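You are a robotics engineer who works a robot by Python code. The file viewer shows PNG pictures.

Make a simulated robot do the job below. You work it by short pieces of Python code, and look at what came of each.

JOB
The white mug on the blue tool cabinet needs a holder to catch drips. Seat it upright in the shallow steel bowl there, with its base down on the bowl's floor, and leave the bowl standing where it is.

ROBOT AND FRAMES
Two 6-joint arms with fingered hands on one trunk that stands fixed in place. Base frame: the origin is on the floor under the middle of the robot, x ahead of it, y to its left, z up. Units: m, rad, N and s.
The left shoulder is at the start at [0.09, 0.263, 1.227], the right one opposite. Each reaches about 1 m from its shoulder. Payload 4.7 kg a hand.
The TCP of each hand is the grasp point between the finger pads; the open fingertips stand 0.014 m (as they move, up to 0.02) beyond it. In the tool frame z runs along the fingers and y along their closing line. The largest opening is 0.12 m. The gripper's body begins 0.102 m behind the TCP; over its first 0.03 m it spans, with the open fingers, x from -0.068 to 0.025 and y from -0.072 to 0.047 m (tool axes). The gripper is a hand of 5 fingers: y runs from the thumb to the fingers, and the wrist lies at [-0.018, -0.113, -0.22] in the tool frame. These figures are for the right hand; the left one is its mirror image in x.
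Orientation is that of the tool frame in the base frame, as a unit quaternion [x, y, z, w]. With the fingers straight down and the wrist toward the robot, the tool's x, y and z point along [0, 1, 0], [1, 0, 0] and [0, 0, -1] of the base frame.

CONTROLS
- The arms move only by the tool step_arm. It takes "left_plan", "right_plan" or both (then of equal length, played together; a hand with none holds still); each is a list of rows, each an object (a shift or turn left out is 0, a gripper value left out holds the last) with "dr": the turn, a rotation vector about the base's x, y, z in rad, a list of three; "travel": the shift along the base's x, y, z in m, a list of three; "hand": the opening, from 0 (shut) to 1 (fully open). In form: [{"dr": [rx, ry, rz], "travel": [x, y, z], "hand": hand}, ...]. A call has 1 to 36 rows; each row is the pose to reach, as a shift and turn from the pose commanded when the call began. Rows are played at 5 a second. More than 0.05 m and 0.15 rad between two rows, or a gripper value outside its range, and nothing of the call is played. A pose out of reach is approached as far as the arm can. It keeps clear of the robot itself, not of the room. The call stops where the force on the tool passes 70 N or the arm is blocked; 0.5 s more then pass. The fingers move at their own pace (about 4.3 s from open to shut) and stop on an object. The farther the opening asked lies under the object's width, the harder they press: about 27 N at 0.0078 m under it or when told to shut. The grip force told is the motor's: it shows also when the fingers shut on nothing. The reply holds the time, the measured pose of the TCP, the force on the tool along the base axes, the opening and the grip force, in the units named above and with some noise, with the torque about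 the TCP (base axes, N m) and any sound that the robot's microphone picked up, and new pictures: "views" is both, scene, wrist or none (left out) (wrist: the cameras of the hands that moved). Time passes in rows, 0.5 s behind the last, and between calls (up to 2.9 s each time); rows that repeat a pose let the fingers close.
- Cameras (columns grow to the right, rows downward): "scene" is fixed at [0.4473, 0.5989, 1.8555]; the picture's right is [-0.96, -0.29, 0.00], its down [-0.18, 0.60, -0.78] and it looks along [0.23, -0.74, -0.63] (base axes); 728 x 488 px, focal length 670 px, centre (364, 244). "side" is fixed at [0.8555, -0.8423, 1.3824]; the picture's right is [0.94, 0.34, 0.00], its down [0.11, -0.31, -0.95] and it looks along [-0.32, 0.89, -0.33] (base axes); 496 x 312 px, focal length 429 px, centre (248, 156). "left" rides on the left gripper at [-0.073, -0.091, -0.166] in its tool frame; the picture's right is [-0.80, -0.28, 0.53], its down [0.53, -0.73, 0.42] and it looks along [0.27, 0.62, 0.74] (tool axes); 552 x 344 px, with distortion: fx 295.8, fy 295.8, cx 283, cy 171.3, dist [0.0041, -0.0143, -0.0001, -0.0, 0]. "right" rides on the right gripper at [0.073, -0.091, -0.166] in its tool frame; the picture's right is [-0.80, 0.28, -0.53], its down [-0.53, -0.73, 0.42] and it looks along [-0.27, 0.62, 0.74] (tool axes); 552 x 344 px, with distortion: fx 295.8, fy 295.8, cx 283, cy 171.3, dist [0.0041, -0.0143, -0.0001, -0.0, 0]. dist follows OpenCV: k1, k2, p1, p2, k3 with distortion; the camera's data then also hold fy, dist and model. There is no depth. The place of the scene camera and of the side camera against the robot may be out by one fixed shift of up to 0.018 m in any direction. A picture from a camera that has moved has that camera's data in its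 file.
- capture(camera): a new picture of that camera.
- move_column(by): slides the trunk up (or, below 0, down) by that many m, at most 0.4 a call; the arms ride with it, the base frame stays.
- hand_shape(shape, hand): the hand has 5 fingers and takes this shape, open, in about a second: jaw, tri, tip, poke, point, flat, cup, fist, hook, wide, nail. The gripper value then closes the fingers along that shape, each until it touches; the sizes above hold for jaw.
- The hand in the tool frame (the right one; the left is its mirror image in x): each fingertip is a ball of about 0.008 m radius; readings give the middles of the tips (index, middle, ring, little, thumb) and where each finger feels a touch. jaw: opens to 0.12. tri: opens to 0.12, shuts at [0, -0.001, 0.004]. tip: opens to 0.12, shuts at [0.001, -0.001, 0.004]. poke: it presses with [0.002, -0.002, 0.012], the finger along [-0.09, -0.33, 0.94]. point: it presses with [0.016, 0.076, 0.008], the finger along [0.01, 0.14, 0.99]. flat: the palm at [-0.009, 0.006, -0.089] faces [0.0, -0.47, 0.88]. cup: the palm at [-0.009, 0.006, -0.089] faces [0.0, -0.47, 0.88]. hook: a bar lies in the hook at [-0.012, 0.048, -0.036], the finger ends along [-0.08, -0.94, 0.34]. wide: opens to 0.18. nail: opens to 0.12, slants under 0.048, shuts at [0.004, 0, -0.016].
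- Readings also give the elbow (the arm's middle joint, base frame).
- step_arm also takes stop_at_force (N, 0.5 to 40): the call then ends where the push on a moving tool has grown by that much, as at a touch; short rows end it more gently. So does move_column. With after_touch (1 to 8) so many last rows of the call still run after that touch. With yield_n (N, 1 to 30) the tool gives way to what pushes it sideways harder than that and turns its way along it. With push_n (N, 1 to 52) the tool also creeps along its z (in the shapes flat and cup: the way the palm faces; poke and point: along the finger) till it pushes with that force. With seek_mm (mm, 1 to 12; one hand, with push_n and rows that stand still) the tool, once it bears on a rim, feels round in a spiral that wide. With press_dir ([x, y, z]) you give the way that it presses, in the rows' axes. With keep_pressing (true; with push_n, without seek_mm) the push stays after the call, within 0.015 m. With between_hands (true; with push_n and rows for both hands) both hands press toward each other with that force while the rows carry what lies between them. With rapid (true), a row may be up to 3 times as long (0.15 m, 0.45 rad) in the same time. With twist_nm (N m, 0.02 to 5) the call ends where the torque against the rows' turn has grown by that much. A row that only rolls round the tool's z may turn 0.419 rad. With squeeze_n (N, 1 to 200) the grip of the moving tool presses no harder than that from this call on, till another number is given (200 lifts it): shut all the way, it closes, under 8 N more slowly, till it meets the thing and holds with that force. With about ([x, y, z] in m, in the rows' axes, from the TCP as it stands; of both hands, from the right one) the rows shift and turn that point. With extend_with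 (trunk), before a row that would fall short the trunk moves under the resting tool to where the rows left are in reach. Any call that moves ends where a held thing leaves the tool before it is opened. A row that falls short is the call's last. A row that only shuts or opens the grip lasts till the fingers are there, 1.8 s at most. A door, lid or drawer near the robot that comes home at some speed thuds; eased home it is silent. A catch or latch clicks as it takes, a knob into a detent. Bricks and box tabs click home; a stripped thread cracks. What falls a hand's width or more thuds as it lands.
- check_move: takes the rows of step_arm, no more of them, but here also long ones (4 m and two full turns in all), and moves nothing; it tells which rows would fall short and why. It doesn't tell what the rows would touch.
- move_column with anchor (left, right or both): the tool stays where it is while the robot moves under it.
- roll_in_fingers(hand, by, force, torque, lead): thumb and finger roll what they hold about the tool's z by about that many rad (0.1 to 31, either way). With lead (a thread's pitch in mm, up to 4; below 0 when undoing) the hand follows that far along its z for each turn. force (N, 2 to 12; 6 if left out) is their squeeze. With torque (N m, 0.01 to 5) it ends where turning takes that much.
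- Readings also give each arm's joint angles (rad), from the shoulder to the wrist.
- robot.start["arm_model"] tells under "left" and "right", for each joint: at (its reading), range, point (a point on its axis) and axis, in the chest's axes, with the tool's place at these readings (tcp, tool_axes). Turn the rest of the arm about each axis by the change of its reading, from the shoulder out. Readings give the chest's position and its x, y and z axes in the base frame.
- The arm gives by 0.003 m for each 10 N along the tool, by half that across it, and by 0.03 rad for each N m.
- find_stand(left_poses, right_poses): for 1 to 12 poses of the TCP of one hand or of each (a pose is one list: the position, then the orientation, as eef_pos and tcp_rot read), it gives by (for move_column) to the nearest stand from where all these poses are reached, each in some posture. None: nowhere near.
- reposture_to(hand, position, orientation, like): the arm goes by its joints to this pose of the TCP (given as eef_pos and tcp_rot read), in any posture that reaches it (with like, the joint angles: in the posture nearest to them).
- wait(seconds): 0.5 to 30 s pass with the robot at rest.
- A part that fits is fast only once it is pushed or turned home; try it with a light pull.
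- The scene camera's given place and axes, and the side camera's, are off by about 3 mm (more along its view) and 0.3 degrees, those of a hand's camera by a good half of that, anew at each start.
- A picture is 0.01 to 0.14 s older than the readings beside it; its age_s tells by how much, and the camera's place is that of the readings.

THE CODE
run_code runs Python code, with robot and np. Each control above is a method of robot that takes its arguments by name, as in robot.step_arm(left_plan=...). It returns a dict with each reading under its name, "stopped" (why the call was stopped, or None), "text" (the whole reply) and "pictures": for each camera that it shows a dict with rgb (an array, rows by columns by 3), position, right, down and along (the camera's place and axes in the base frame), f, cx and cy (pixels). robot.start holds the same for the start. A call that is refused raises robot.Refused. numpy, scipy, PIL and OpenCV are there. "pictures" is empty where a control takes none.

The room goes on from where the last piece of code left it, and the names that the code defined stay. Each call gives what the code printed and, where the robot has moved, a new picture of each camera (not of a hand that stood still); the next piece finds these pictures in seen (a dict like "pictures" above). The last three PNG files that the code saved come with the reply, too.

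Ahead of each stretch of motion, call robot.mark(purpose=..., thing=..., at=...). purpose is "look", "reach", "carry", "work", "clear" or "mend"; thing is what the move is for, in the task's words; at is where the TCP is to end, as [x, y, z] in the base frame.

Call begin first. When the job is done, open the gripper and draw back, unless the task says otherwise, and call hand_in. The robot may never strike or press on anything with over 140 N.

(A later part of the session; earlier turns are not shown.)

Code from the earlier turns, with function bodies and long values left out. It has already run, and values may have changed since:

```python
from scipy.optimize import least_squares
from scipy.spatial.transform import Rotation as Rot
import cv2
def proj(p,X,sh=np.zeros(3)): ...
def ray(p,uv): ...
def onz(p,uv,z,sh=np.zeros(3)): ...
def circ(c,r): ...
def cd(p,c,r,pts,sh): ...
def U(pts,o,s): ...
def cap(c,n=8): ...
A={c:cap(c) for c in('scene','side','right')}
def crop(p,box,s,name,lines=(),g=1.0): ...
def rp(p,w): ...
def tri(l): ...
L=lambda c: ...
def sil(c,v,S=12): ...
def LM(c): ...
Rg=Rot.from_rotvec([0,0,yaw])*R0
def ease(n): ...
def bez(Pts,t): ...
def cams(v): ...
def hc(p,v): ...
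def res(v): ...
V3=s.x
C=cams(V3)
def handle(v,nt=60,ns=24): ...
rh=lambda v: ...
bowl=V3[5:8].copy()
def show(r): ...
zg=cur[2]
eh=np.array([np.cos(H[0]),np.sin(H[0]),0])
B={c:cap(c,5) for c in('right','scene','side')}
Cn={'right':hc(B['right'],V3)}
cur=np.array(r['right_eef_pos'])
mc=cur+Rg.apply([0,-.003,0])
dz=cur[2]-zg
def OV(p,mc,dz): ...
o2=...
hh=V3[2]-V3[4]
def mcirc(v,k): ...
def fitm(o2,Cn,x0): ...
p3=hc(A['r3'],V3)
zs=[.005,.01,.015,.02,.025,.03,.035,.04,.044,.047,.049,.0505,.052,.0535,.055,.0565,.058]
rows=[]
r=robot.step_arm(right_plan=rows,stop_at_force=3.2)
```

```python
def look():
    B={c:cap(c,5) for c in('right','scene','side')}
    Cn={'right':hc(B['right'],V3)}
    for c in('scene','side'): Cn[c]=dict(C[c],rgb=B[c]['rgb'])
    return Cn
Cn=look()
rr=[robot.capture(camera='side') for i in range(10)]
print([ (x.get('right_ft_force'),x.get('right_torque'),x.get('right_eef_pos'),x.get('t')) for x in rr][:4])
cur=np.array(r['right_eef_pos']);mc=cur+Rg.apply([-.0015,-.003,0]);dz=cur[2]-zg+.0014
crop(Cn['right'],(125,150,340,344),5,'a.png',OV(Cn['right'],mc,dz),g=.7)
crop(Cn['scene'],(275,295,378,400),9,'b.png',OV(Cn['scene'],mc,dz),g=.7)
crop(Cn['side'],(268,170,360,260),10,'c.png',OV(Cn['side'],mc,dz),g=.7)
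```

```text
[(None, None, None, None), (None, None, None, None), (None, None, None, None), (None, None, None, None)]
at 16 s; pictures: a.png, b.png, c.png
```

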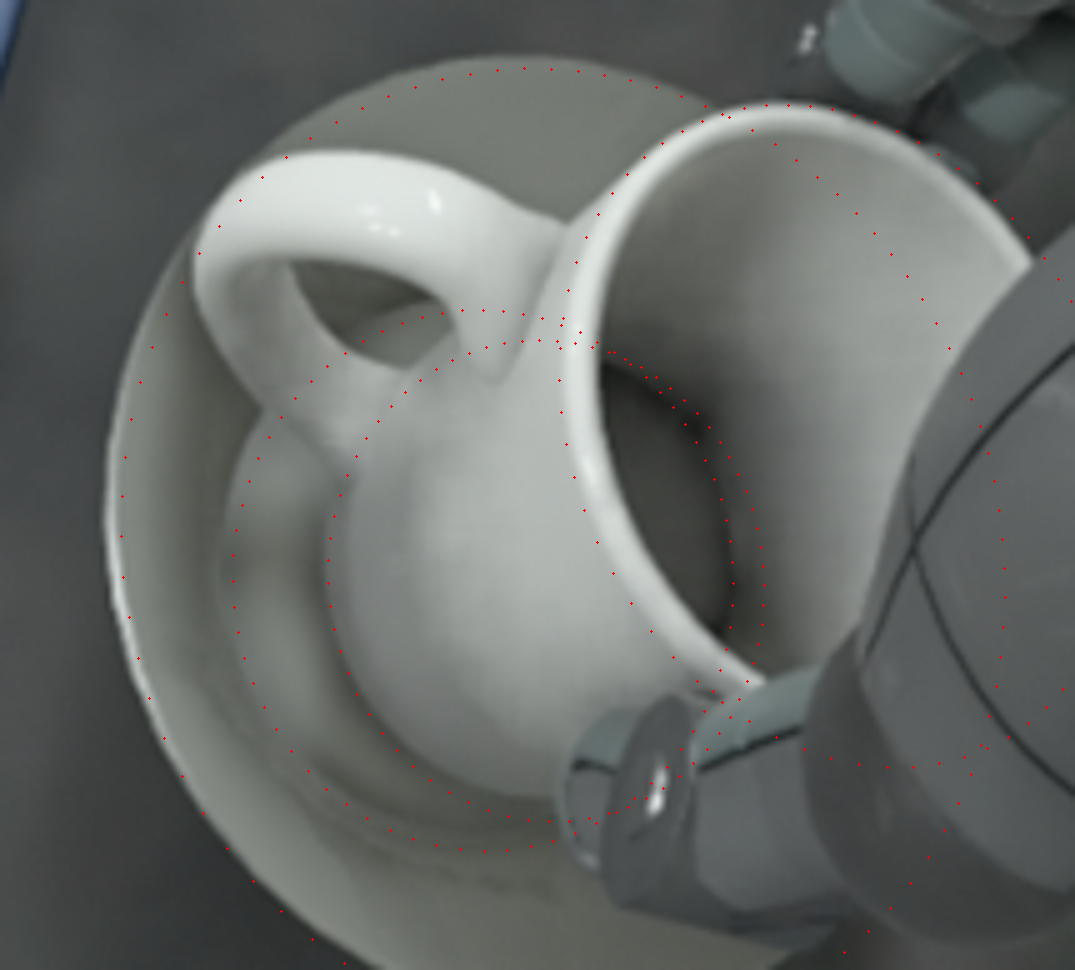

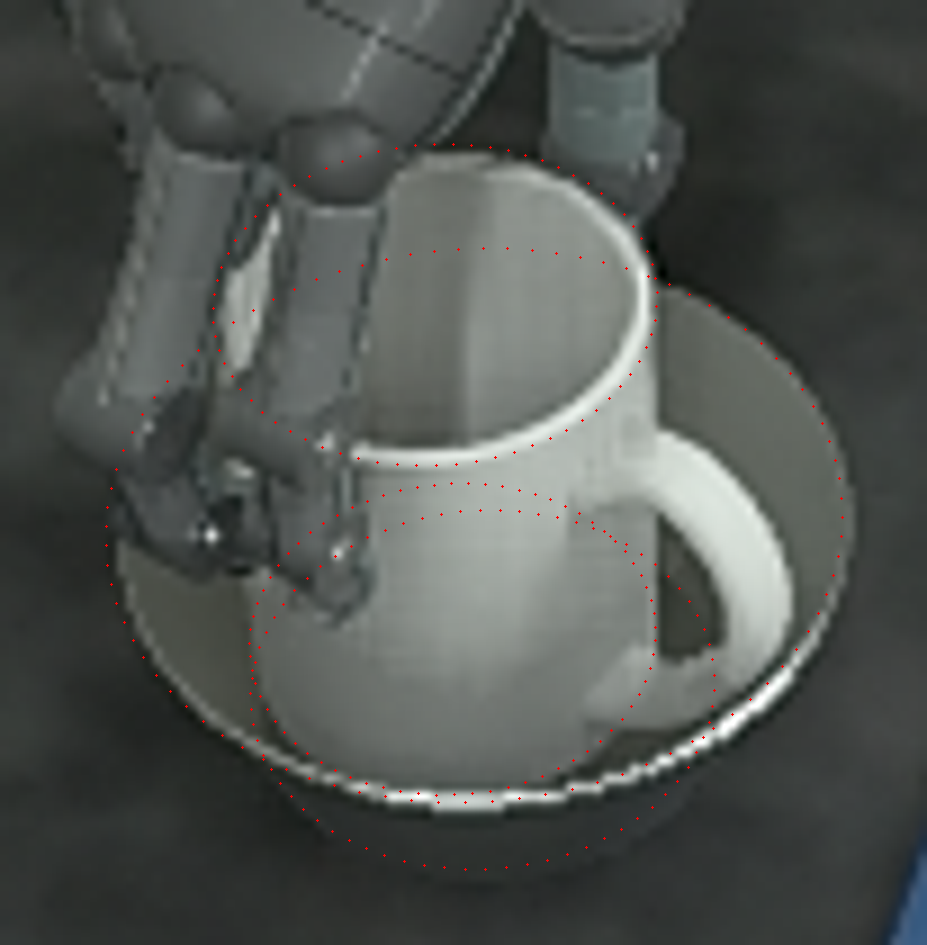

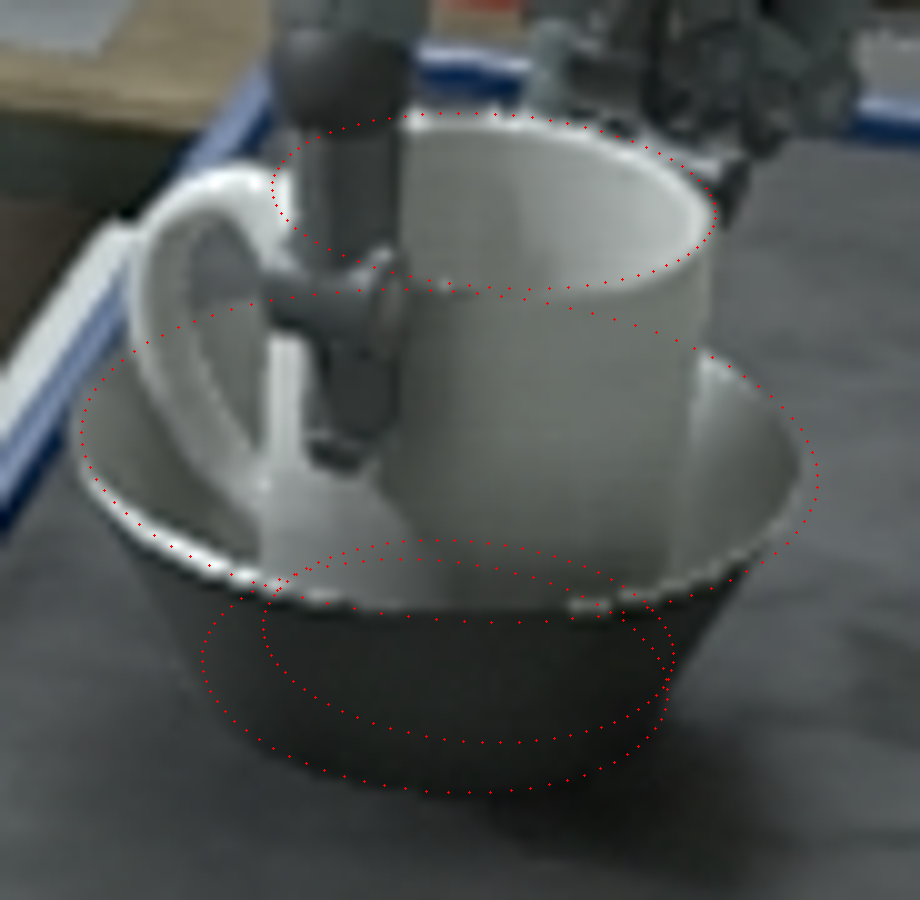

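```python
o3={'rim':{'right':U([(785,100),(700,118),(630,170),(580,260),(562,360),(575,470),(620,575),(690,660),(890,127),(970,190),(1025,255)],(125,150),5),
 'scene':U([(450,150),(560,175),(630,232),(656,300),(625,385),(545,445),(430,470),(360,463)],(275,295),9),
 'side':U([(470,115),(590,132),(680,172),(718,220),(670,270),(560,292),(440,290)],(268,170),10)},
 'base':{'right':U([(327,560),(342,655),(390,730),(455,778),(525,796)],(125,150),5),
 'scene':U([(275,720),(310,757),(580,750)],(275,295),9)}}
M2=fitm(o3,Cn,np.r_[mc[:2],V3[2]+dz,0,0,hh,V3[31]])
ob={'right':U([(520,54),(400,76),(300,133),(190,238),(130,350),(103,500),(118,630),(160,745),(240,860),(330,945),(640,73)],(125,150),5),
'scene':U([(700,296),(790,365),(845,460),(855,530),(820,650),(720,745),(600,795),(470,812),(330,790),(210,730),(135,635)],(275,295),9),
'side':U([(68,425),(90,495),(160,555),(250,590),(400,610),(560,613),(680,592),(770,535),(805,465),(770,390),(715,352),(105,355)],(268,170),10)}
def fitb(ob,Cn):
    def rs(v):
        X=v[:3]+Rot.from_rotvec([v[3],v[4],0]).apply(circ((0,0,0),V3[8]));out=[]
        for c,pts in ob.items():
            q=proj(Cn[c],X).astype('float32');out+=[cv2.pointPolygonTest(q,(float(a),float(b)),True) for a,b in pts]
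        return np.array(out)
    s=least_squares(rs,np.r_[V3[5:8],0,0],jac=lambda v:np.array([(rs(v+e*2e-4)-rs(v-e*2e-4))/4e-4 for e in np.eye(5)]).T)
    print('bowl shift mm',((s.x[:3]-V3[5:8])*1000).round(1),'tilt',np.degrees(s.x[3:]).round(1),s.fun.round(1));return s.x
Bw=fitb(ob,Cn)
def LB(c): return [proj(C[c],circ((V3[5],V3[6],V3[32]-t),V3[9]+.001))[::12] for t in(0,.006)]
crop(A['r2'],(145,65,240,122),11,'a.png',LB('r2'),g=.4)
crop(A['side'],(275,225,350,258),14,'b.png',LB('side'),g=.45)
crop(A['right'],(0,70,80,110),13,'c.png',LB('right'),g=.4)
```

```text
[ 0.7412 -0.1148  1.0616  0.006   0.0304  0.0904  0.0372] tilt deg [0.3 1.7] base [ 0.7384 -0.1142  0.9712] off [ 0.0042 -0.0005] [-0.4 -0.   0.2  0.4 -0.1 -0.3 -0.   0.9 -0.2  1.1  1.4 -0.6 -0.4 -0.1 -0.3 -0.2 -0.   0.3  0.6 -0.1 -0.2 -0.  -0.1  0.6  0.6 -0.2  0.2 -0.4 -0.1  0.2  0.5
 -0.9 -0.5  1.1 -0.3 -0.8]
bowl shift mm [-2.   1.8  0. ] tilt [ 0.3 -0.9] [-0.5 -0.   1.3  0.5 -0.3 -0.5 -0.1  0.3  1.1  0.6  0.1 -1.1 -0.9 -0.7 -0.6 -0.7 -0.3  0.   0.   0.1 -0.2  0.1 -0.7 -0.8 -1.1 -0.8  0.1 -0.2 -0.5  0.3  0.3
 -0.2 -0.1 -1. ]
at 16 s; pictures: a.png, b.png, c.png
```

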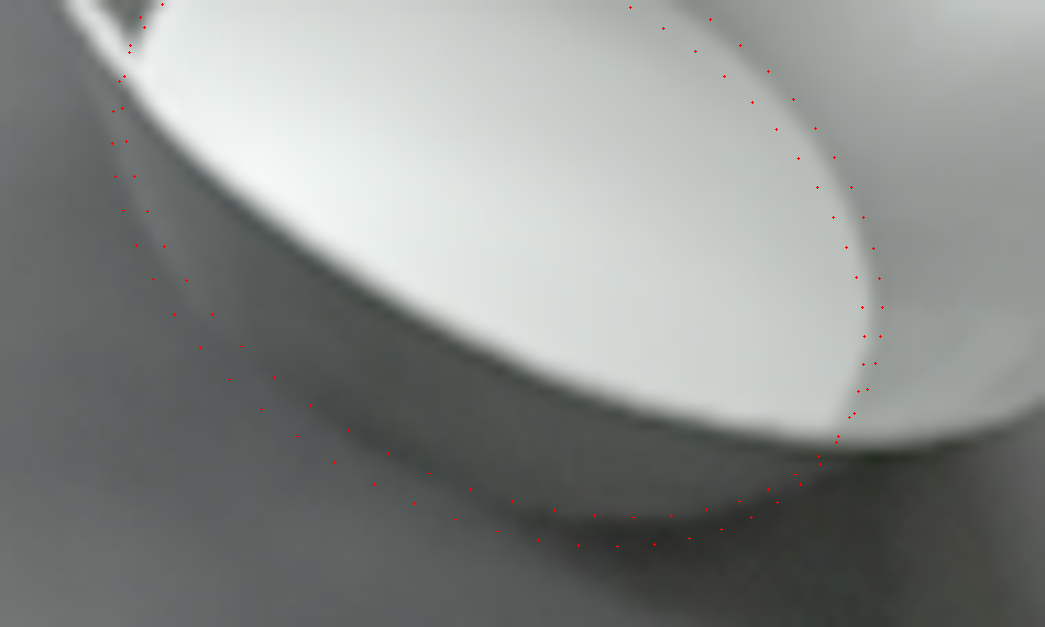

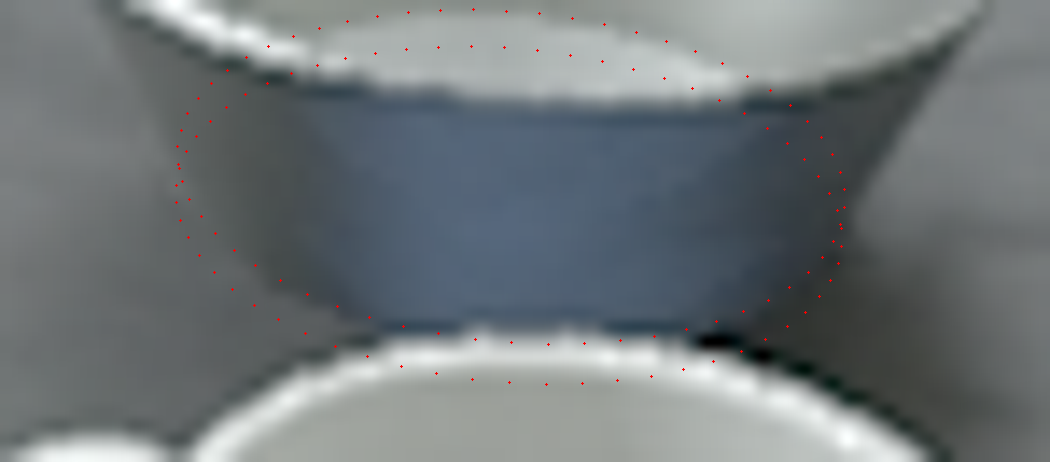

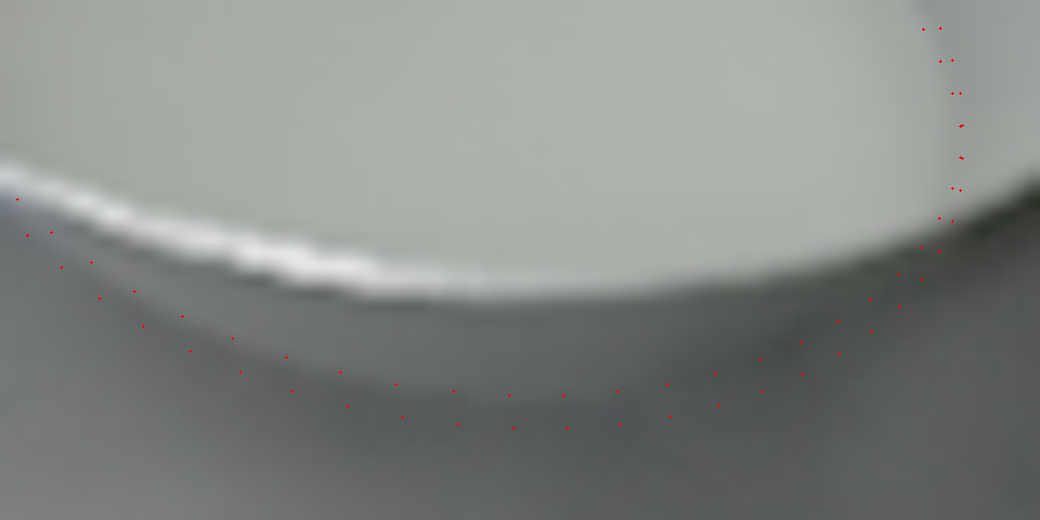

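```python
rows=[]
for i,z in enumerate([.0008,.0016,.0024,.0032,.004,.0046,.0052,.0058]):
    s_=min(.002,.0007*(i+1));rows.append({'travel':(-s_*eh+[0,0,-z]).tolist()})
robot.mark(purpose='carry',thing='white mug',at=(cur-.002*eh+[0,0,-.004]).tolist())
r=robot.step_arm(right_plan=rows,stop_at_force=5);show(r)
Cn=look()
cur=np.array(r['right_eef_pos']);mc=cur+Rg.apply([-.0015,-.003,0]);dz=cur[2]-zg
crop(Cn['right'],(125,150,340,344),5,'a.png',OV(Cn['right'],mc,dz),g=.7)
crop(Cn['scene'],(275,295,378,400),9,'b.png',OV(Cn['scene'],mc,dz),g=.7)
crop(Cn['side'],(268,170,360,260),10,'c.png',OV(Cn['side'],mc,dz),g=.7)
```

```text
t: 17.6
right_eef_pos: [0.7425, -0.1127, 1.0391]
right_tcp_rot: [0.175, 0.985, 0.007, -0.007]
right_ft_force: [0.0, 0.0, -0.5]
right_torque: [0.01, 0.08, 0.03]
right_grip_width: 0.0697
right_finger_force: 20.2
right_shape: tri
right_fingertips: [[0.0113, 0.0413, 0.0053], [-0.0115, 0.0413, 0.0043], [-0.0292, -0.0065, -0.0774], [-0.0445, -0.0072, -0.0834], [0.0002, -0.0481, 0.0043]]
right_touch: [[0.0088, 0.0351, 0.005], [-0.0074, 0.0361, 0.0043], -, -, [0.0, -0.0415, 0.0039]]
right_joint angles: [1.058, 0.26, 0.0, 1.365, 0.932, -1.876, -0.59]
right_elbow: [0.4793, -0.3004, 1.0514]
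right joints allow a turn about the tool's z of: [1.396, -0.524]
stopped in row 6 (right hand): the force on the tool changed by as much as was asked; the commanded pose now lies on the row's line, as far along as the tool got
at 18 s; pictures: scene, side, a.png, b.png, c.png
```

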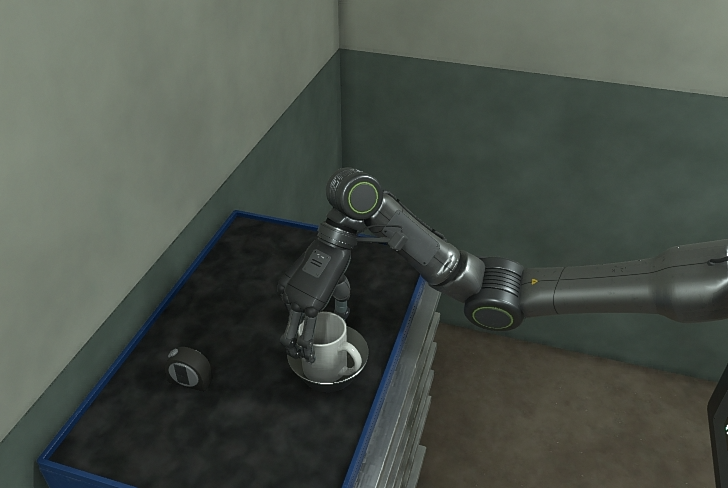

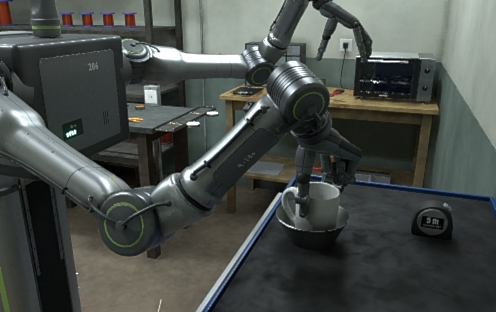

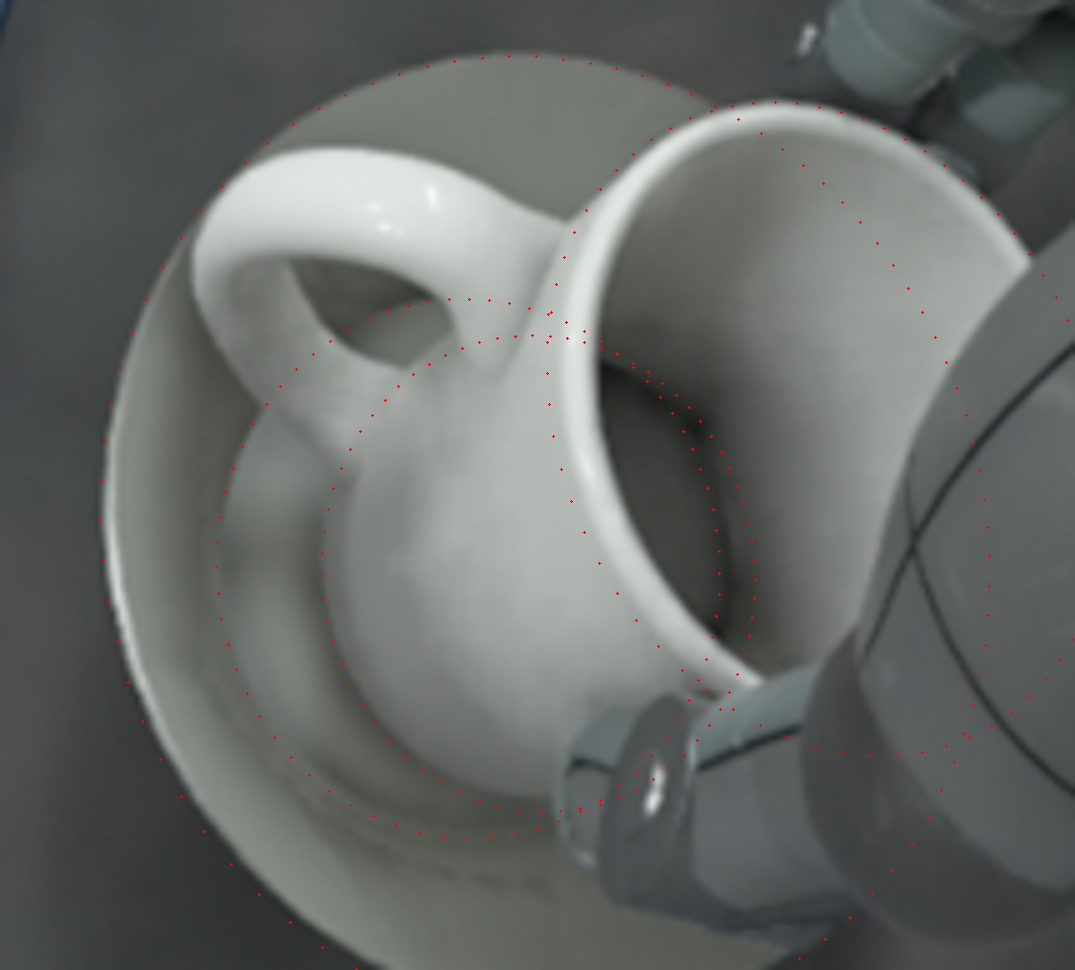

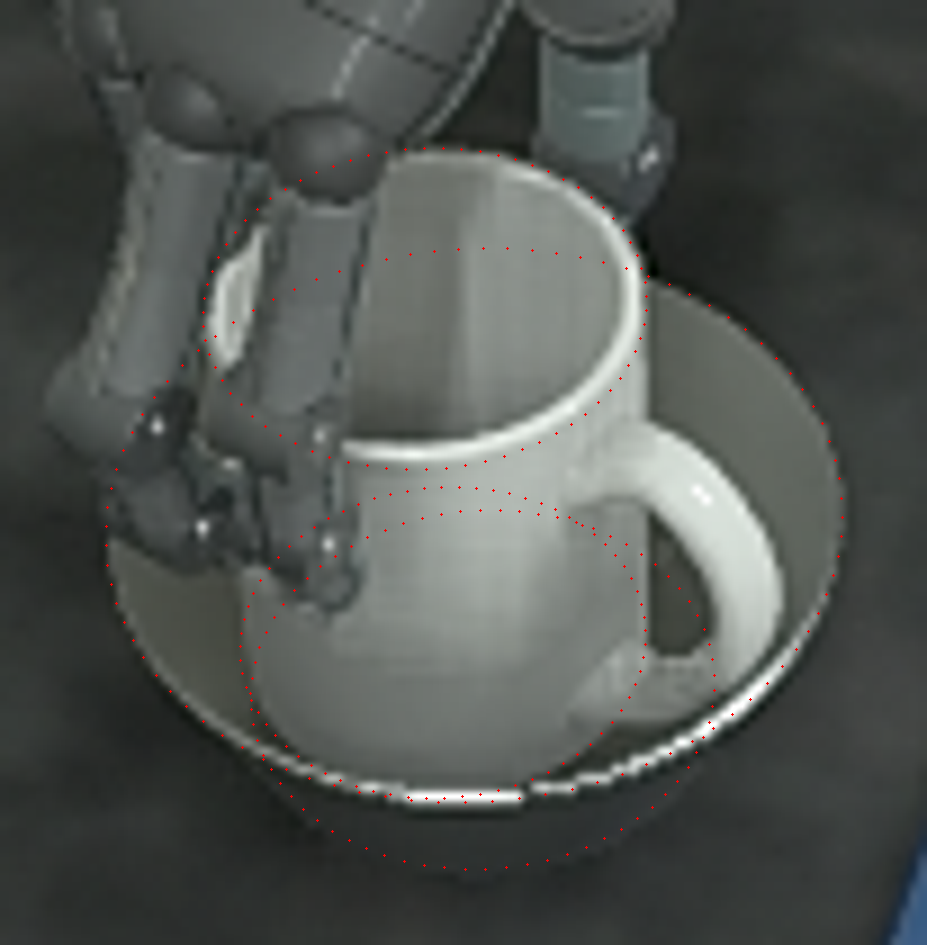

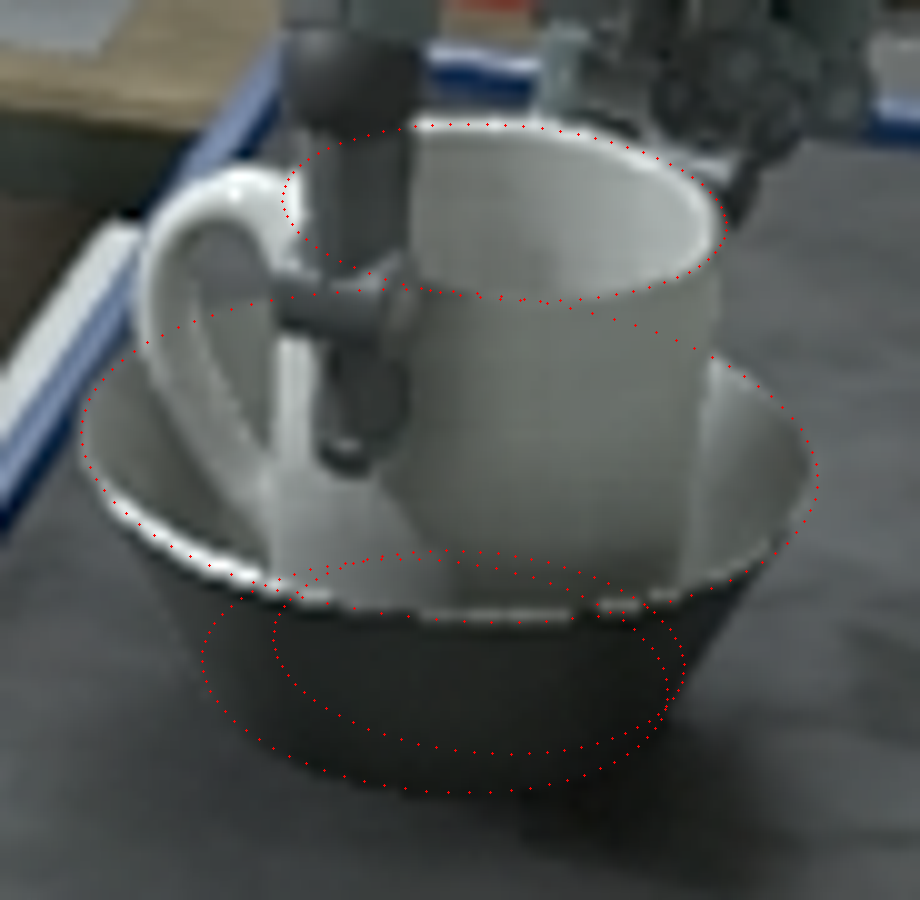

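```python
Cprev=Cn;rprev=r
ax=np.array([eh[1],-eh[0],0]);Hc=.069*eh+[0,0,-.038]
rows=[]
for t in np.arange(1,7)/6: rows.append({'dr':(ax*.035*t).tolist(),'travel':((.0003*eh+[0,0,.0007])*min(1,2*t)).tolist()})
for z in(0,-.0007,-.0014,-.002): rows.append({'dr':(ax*.035).tolist(),'travel':(.0003*eh+[0,0,z]).tolist()})
robot.mark(purpose='carry',thing='white mug',at=(cur-.001*eh+[0,0,-.002]).tolist())
r=robot.step_arm(right_plan=rows,about=Hc.tolist(),stop_at_force=5);show(r)
Cn=look()
cur=np.array(r['right_eef_pos']);mc=cur+Rg.apply([-.0015,-.003,0]);dz=cur[2]-zg
crop(Cn['right'],(125,150,340,344),5,'a.png',OV(Cn['right'],mc,dz)[2:],g=.7)
crop(Cn['scene'],(275,295,378,400),9,'b.png',OV(Cn['scene'],mc,dz)[2:3],g=.7)
crop(Cn['side'],(268,170,360,260),10,'c.png',OV(Cn['side'],mc,dz)[2:3],g=.7)
```

```text
t: 20.0
right_eef_pos: [0.7435, -0.1134, 1.0398]
right_tcp_rot: [0.176, 0.984, 0.007, -0.023]
right_ft_force: [-0.7, 0.8, 0.1]
right_torque: [0.01, 0.01, 0.03]
right_grip_width: 0.0697
right_finger_force: 19.9
right_shape: tri
right_fingertips: [[0.0102, 0.0413, 0.0053], [-0.0115, 0.0413, 0.0043], [-0.0292, -0.0065, -0.0774], [-0.0445, -0.0072, -0.0834], [0.0002, -0.0481, 0.0043]]
right_touch: [[0.0094, 0.0353, 0.0043], [-0.0084, 0.0363, 0.0041], -, -, [0.0, -0.0411, 0.0039]]
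right_joint angles: [1.07, 0.264, 0.0, 1.328, 0.951, -1.878, -0.585]
right_elbow: [0.4774, -0.3007, 1.0527]
right joints allow a turn about the tool's z of: [1.222, -0.524]
stopped in row 10 (right hand): the force on the tool changed by as much as was asked; the commanded pose now lies on the row's line, as far along as the tool got
at 20 s; pictures: scene, side, a.png, b.png, c.png
```

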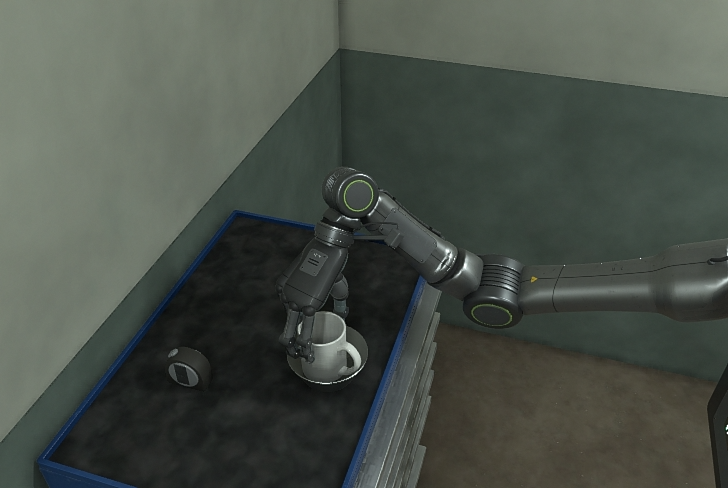

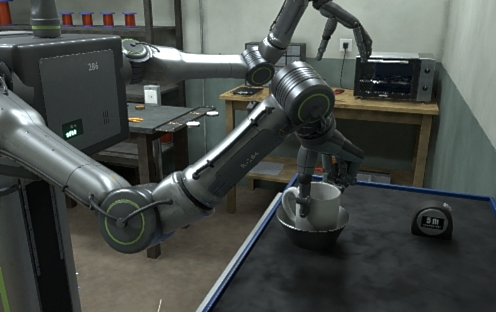

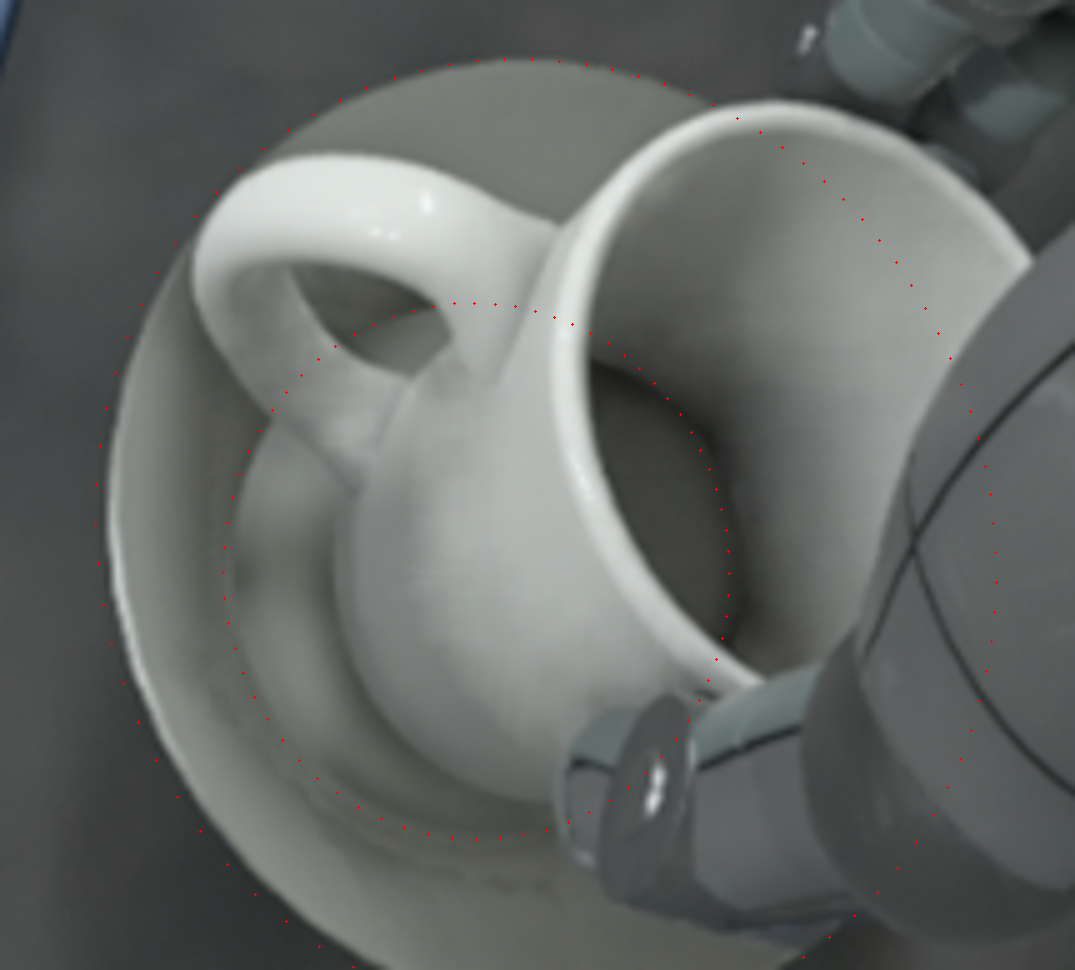

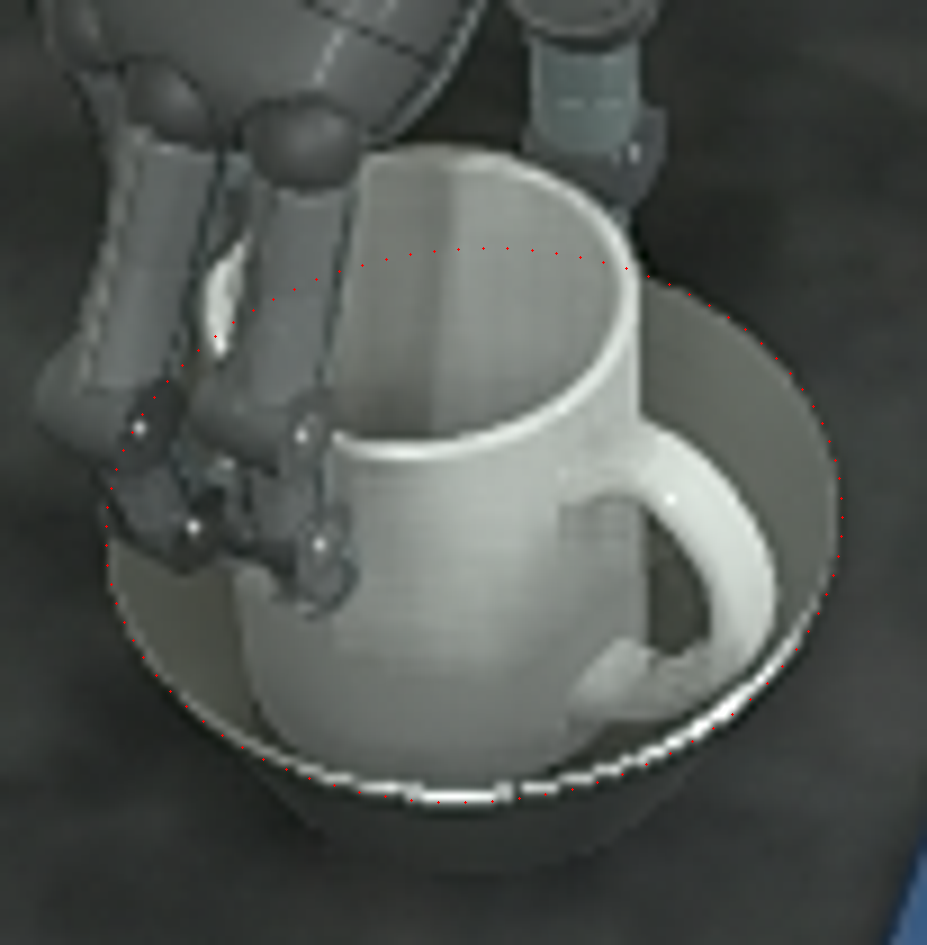

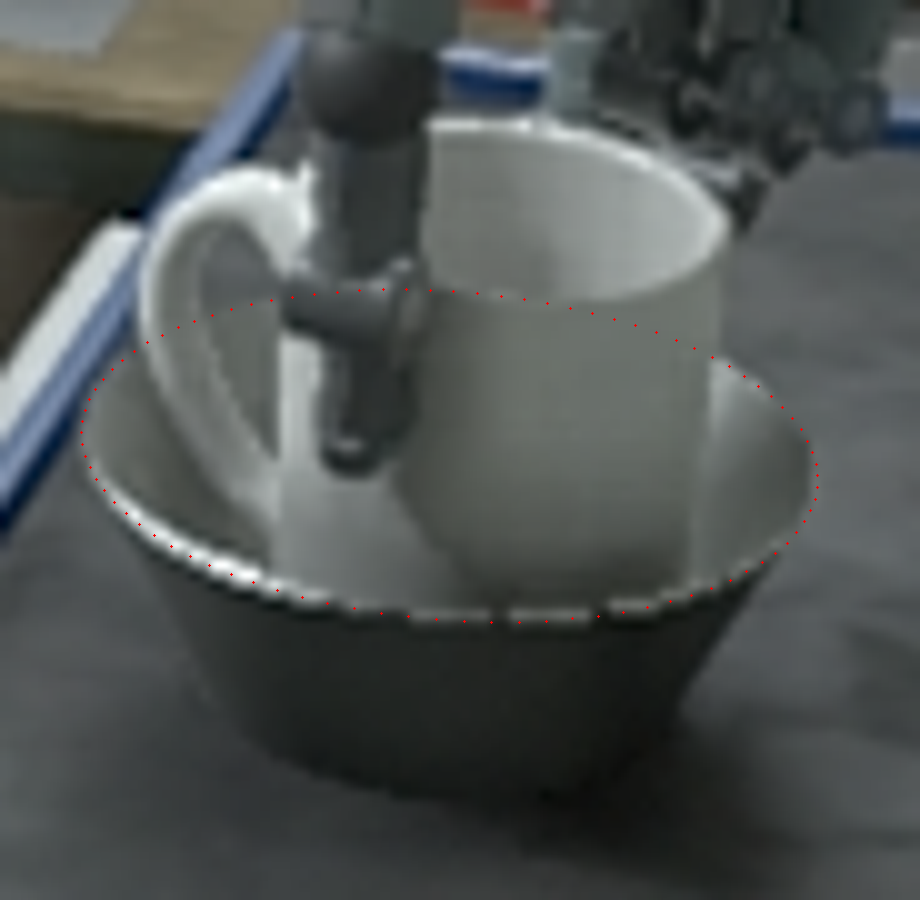

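```python
end=np.array([-.03,-.08,.13])
rows=[{'hand':.9}]+[{'travel':bez([[0,0,0],[.002,0,.07],[.002,0,.12],end],t).tolist(),'hand':float(min(1,.9+t*.3))} for t in ease(11)]
ck=robot.check_move(right_plan=rows);print(ck['text'])
if 'every row is in reach' in ck['text']:
    robot.mark(purpose='clear',thing='white mug',at=(cur+end).tolist())
    r=robot.step_arm(right_plan=rows);show(r)
    Cn=look()
    q=proj(Cn['right'],[.738,-.114,1.01])[0];print(q)
    bx=(int(max(0,q[0]-90)),int(max(0,q[1]-80)));bx=bx+(bx[0]+180,bx[1]+160);print(bx)
    crop(Cn['right'],bx,6,'a.png',OV(Cn['right'],mc,dz)[2:],g=.7)
    crop(Cn['scene'],(275,295,378,400),9,'b.png',OV(Cn['scene'],mc,dz)[2:3],g=.7)
    crop(Cn['side'],(268,170,360,260),10,'c.png',OV(Cn['side'],mc,dz)[2:3],g=.7)
```

```text
every row is in reach
right fingertips at the last pose, as now bent (base frame): [[0.718, -0.152, 1.164], [0.738, -0.159, 1.164], [0.743, -0.211, 1.244], [0.756, -0.217, 1.25], [0.697, -0.239, 1.164]]
t: 24.2
right_eef_pos: [0.7148, -0.1926, 1.1673]
right_tcp_rot: [0.176, 0.984, 0.007, -0.023]
right_ft_force: [0.1, 0.2, -0.6]
right_torque: [0.0, 0.03, -0.03]
right_grip_width: 0.115
right_finger_force: 0.0
right_shape: tri
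right_fingertips: [[0.0096, 0.0677, 0.0032], [-0.0101, 0.0681, 0.0051], [-0.0291, -0.0073, -0.0656], [-0.0435, -0.0104, -0.0747], [0.0, -0.0689, 0.0024]]
right_joint angles: [1.203, 0.482, 0.0, 1.379, 1.215, -2.012, -0.442]
right_elbow: [0.4954, -0.3722, 1.1369]
right joints allow a turn about the tool's z of: [0.524, 0.0]
[233.397054   211.64572226]
(143, 131, 323, 291)
at 24 s; pictures: scene, right, side, a.png, b.png, c.png
```

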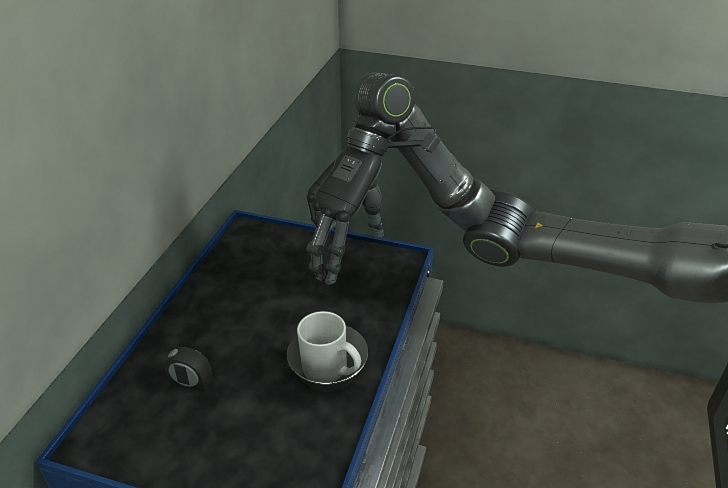

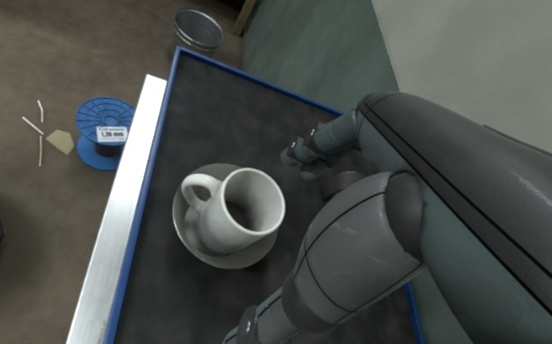

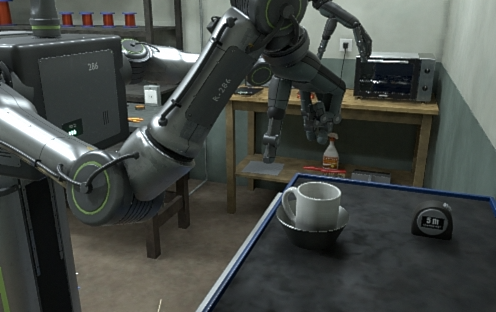

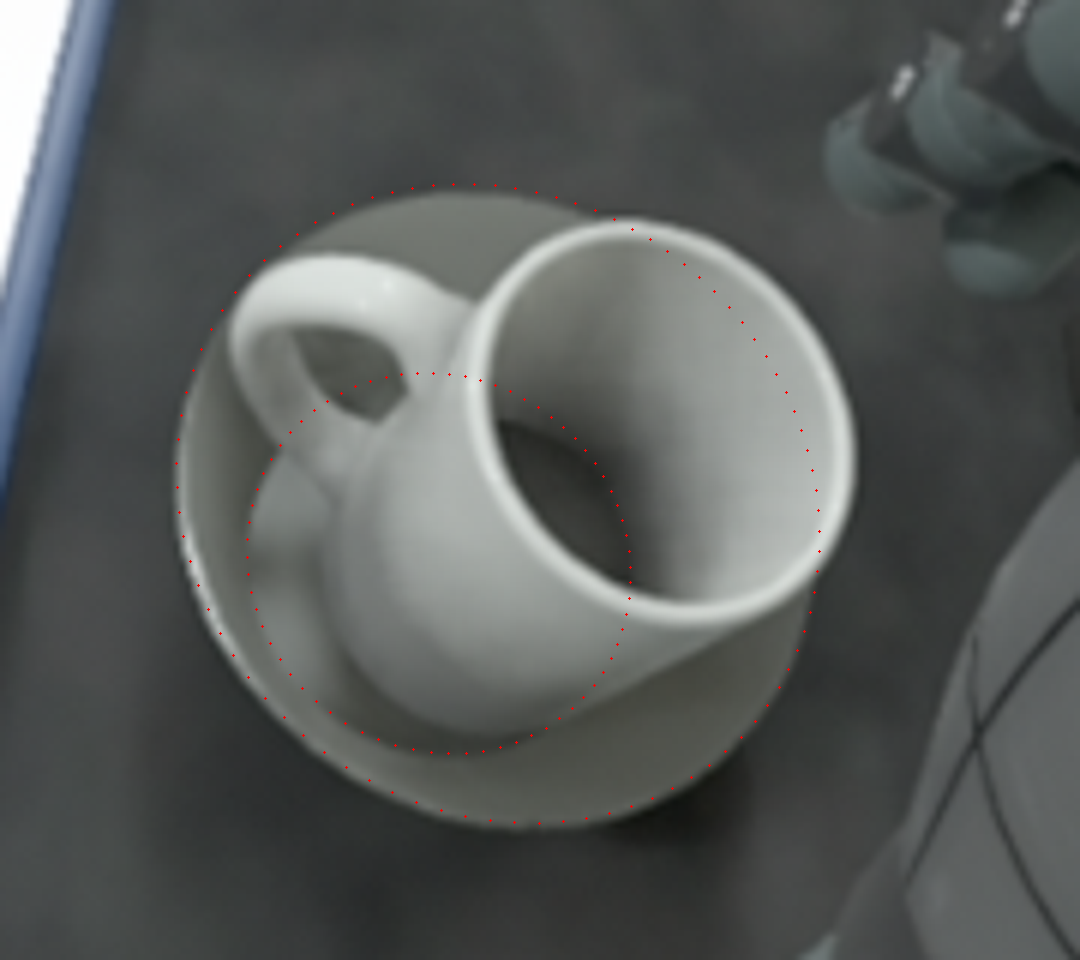

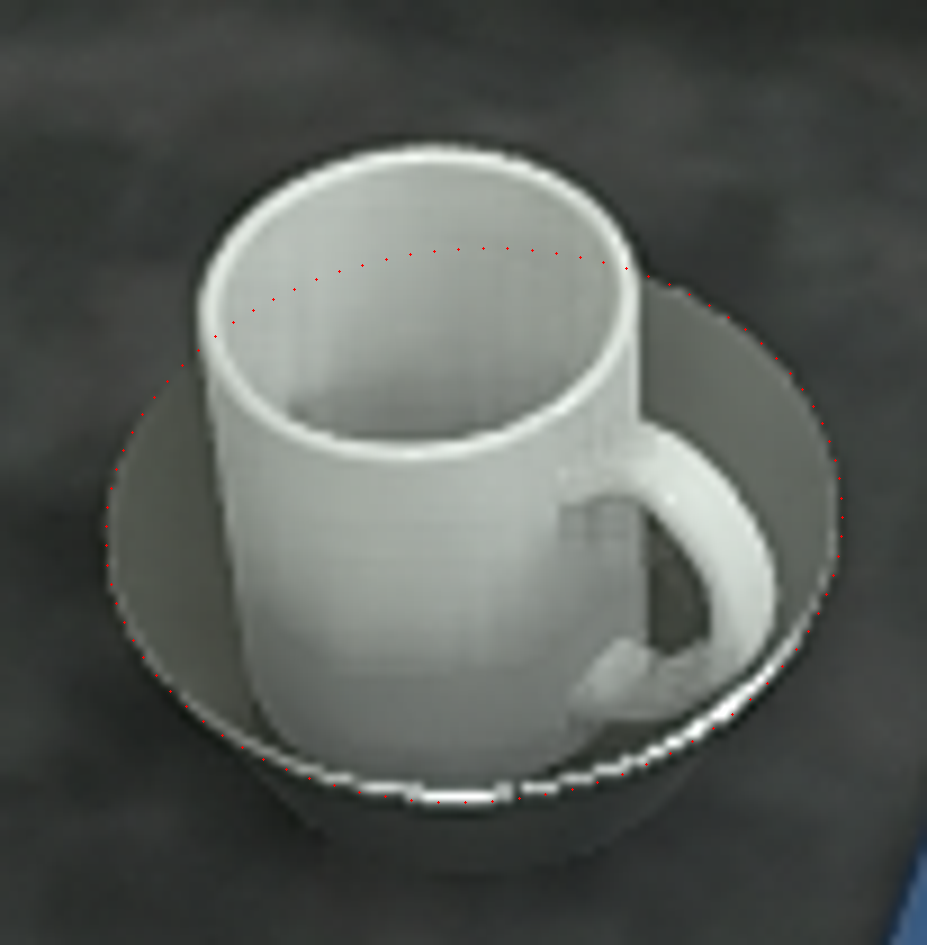

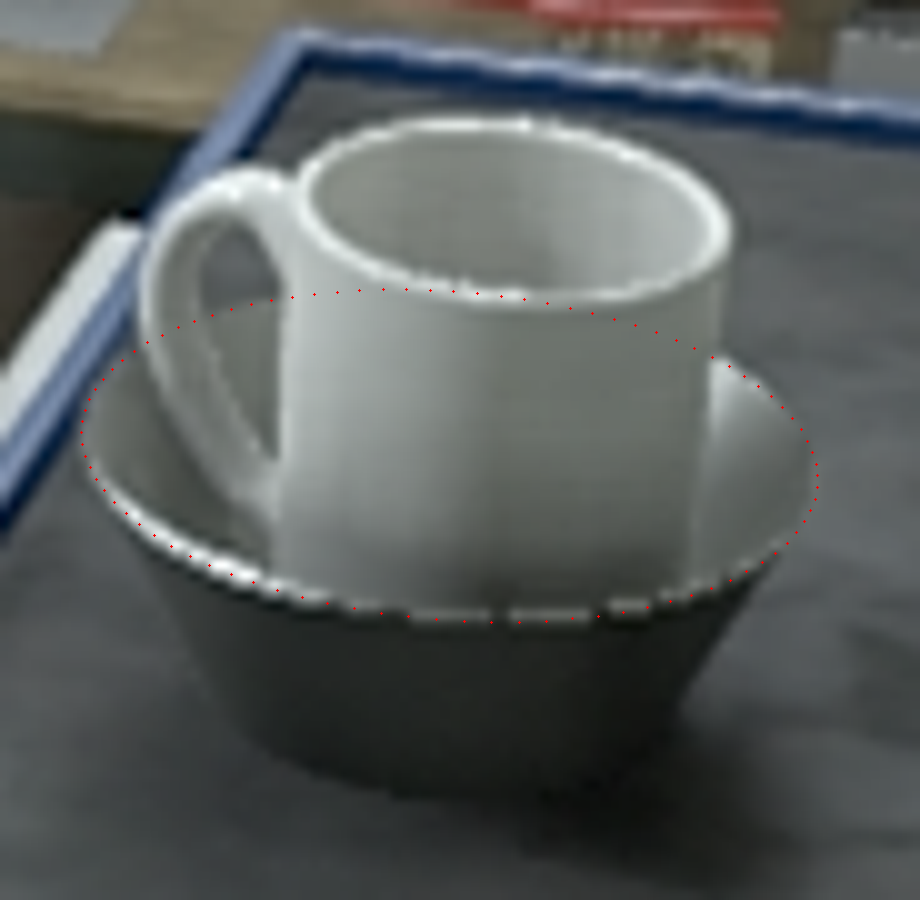

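```python
o4={'rim':{'right':U([(630,218),(550,237),(490,292),(466,380),(485,480),(545,565),(620,612),(700,626),(790,597),(845,525),(856,450),(830,355),(770,278),(700,233)],(143,131),6),
 'scene':U([(430,143),(550,170),(620,230),(641,290),(610,375),(530,437),(410,464),(290,440),(220,380),(198,315),(225,240),(310,170)],(275,295),9),
 'side':U([(480,114),(600,133),(690,175),(734,235),(690,283),(580,307),(450,296),(350,258),(297,195),(330,153),(400,125)],(268,170),10)},
 'base':{'right':U([(323,560),(340,640),(390,700),(460,733),(520,733)],(143,131),6),
 'scene':U([(265,720),(305,757),(580,750)],(275,295),9)}}
M4=fitm(o4,Cn,M2);print('rim rise mm',(M4[2]-V3[2])*1000)
ob4={'scene':U([(108,540),(140,420),(140,645),(230,738),(350,790),(460,805),(600,785),(740,715),(820,610),(838,510),(800,385),(720,310)],(275,295),9),
'side':U([(85,430),(110,500),(200,568),(350,610),(520,623),(680,602),(780,545),(815,480),(780,400)],(268,170),10)}
_=fitb(ob4,Cn)
```

```text
[ 0.7442 -0.1176  1.061   0.0092  0.0225  0.0917  0.0386] tilt deg [0.5 1.3] base [ 0.7421 -0.1167  0.9693] off [ 0.0079 -0.003 ] [ 0.1  0.2  0.   0.2 -0.2 -0.5 -0.4 -0.1  0.1  0.3  0.5  0.6  0.6  0.3 -0.2  0.2  0.4  0.2  0.  -0.3 -0.4 -0.4 -0.1 -0.2  0.1 -0.2 -1.2 -0.9 -0.4 -0.2  0.2
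  0.3  0.4  0.9  0.8  0.2 -0.6  0.5 -0.2 -0.3 -0.1  0.3 -0.3 -0.   0.2  0.1 -0.1]
rim rise mm 5.157893468489494
bowl shift mm [ 0.1 -0.5 -0.4] tilt [-0.2 -0.8] [ 0.2  0.2  0.2  0.1 -0.  -0.1 -0.1 -0.2  0.2  0.5 -0.2 -0.2  0.3  0.3 -0.2  0.1 -0.  -0.4  0.2  0.3 -0.3]
at 24 s; pictures: none, as the robot has not moved
```

Request:
hand_in()

```text
Handed in.
```

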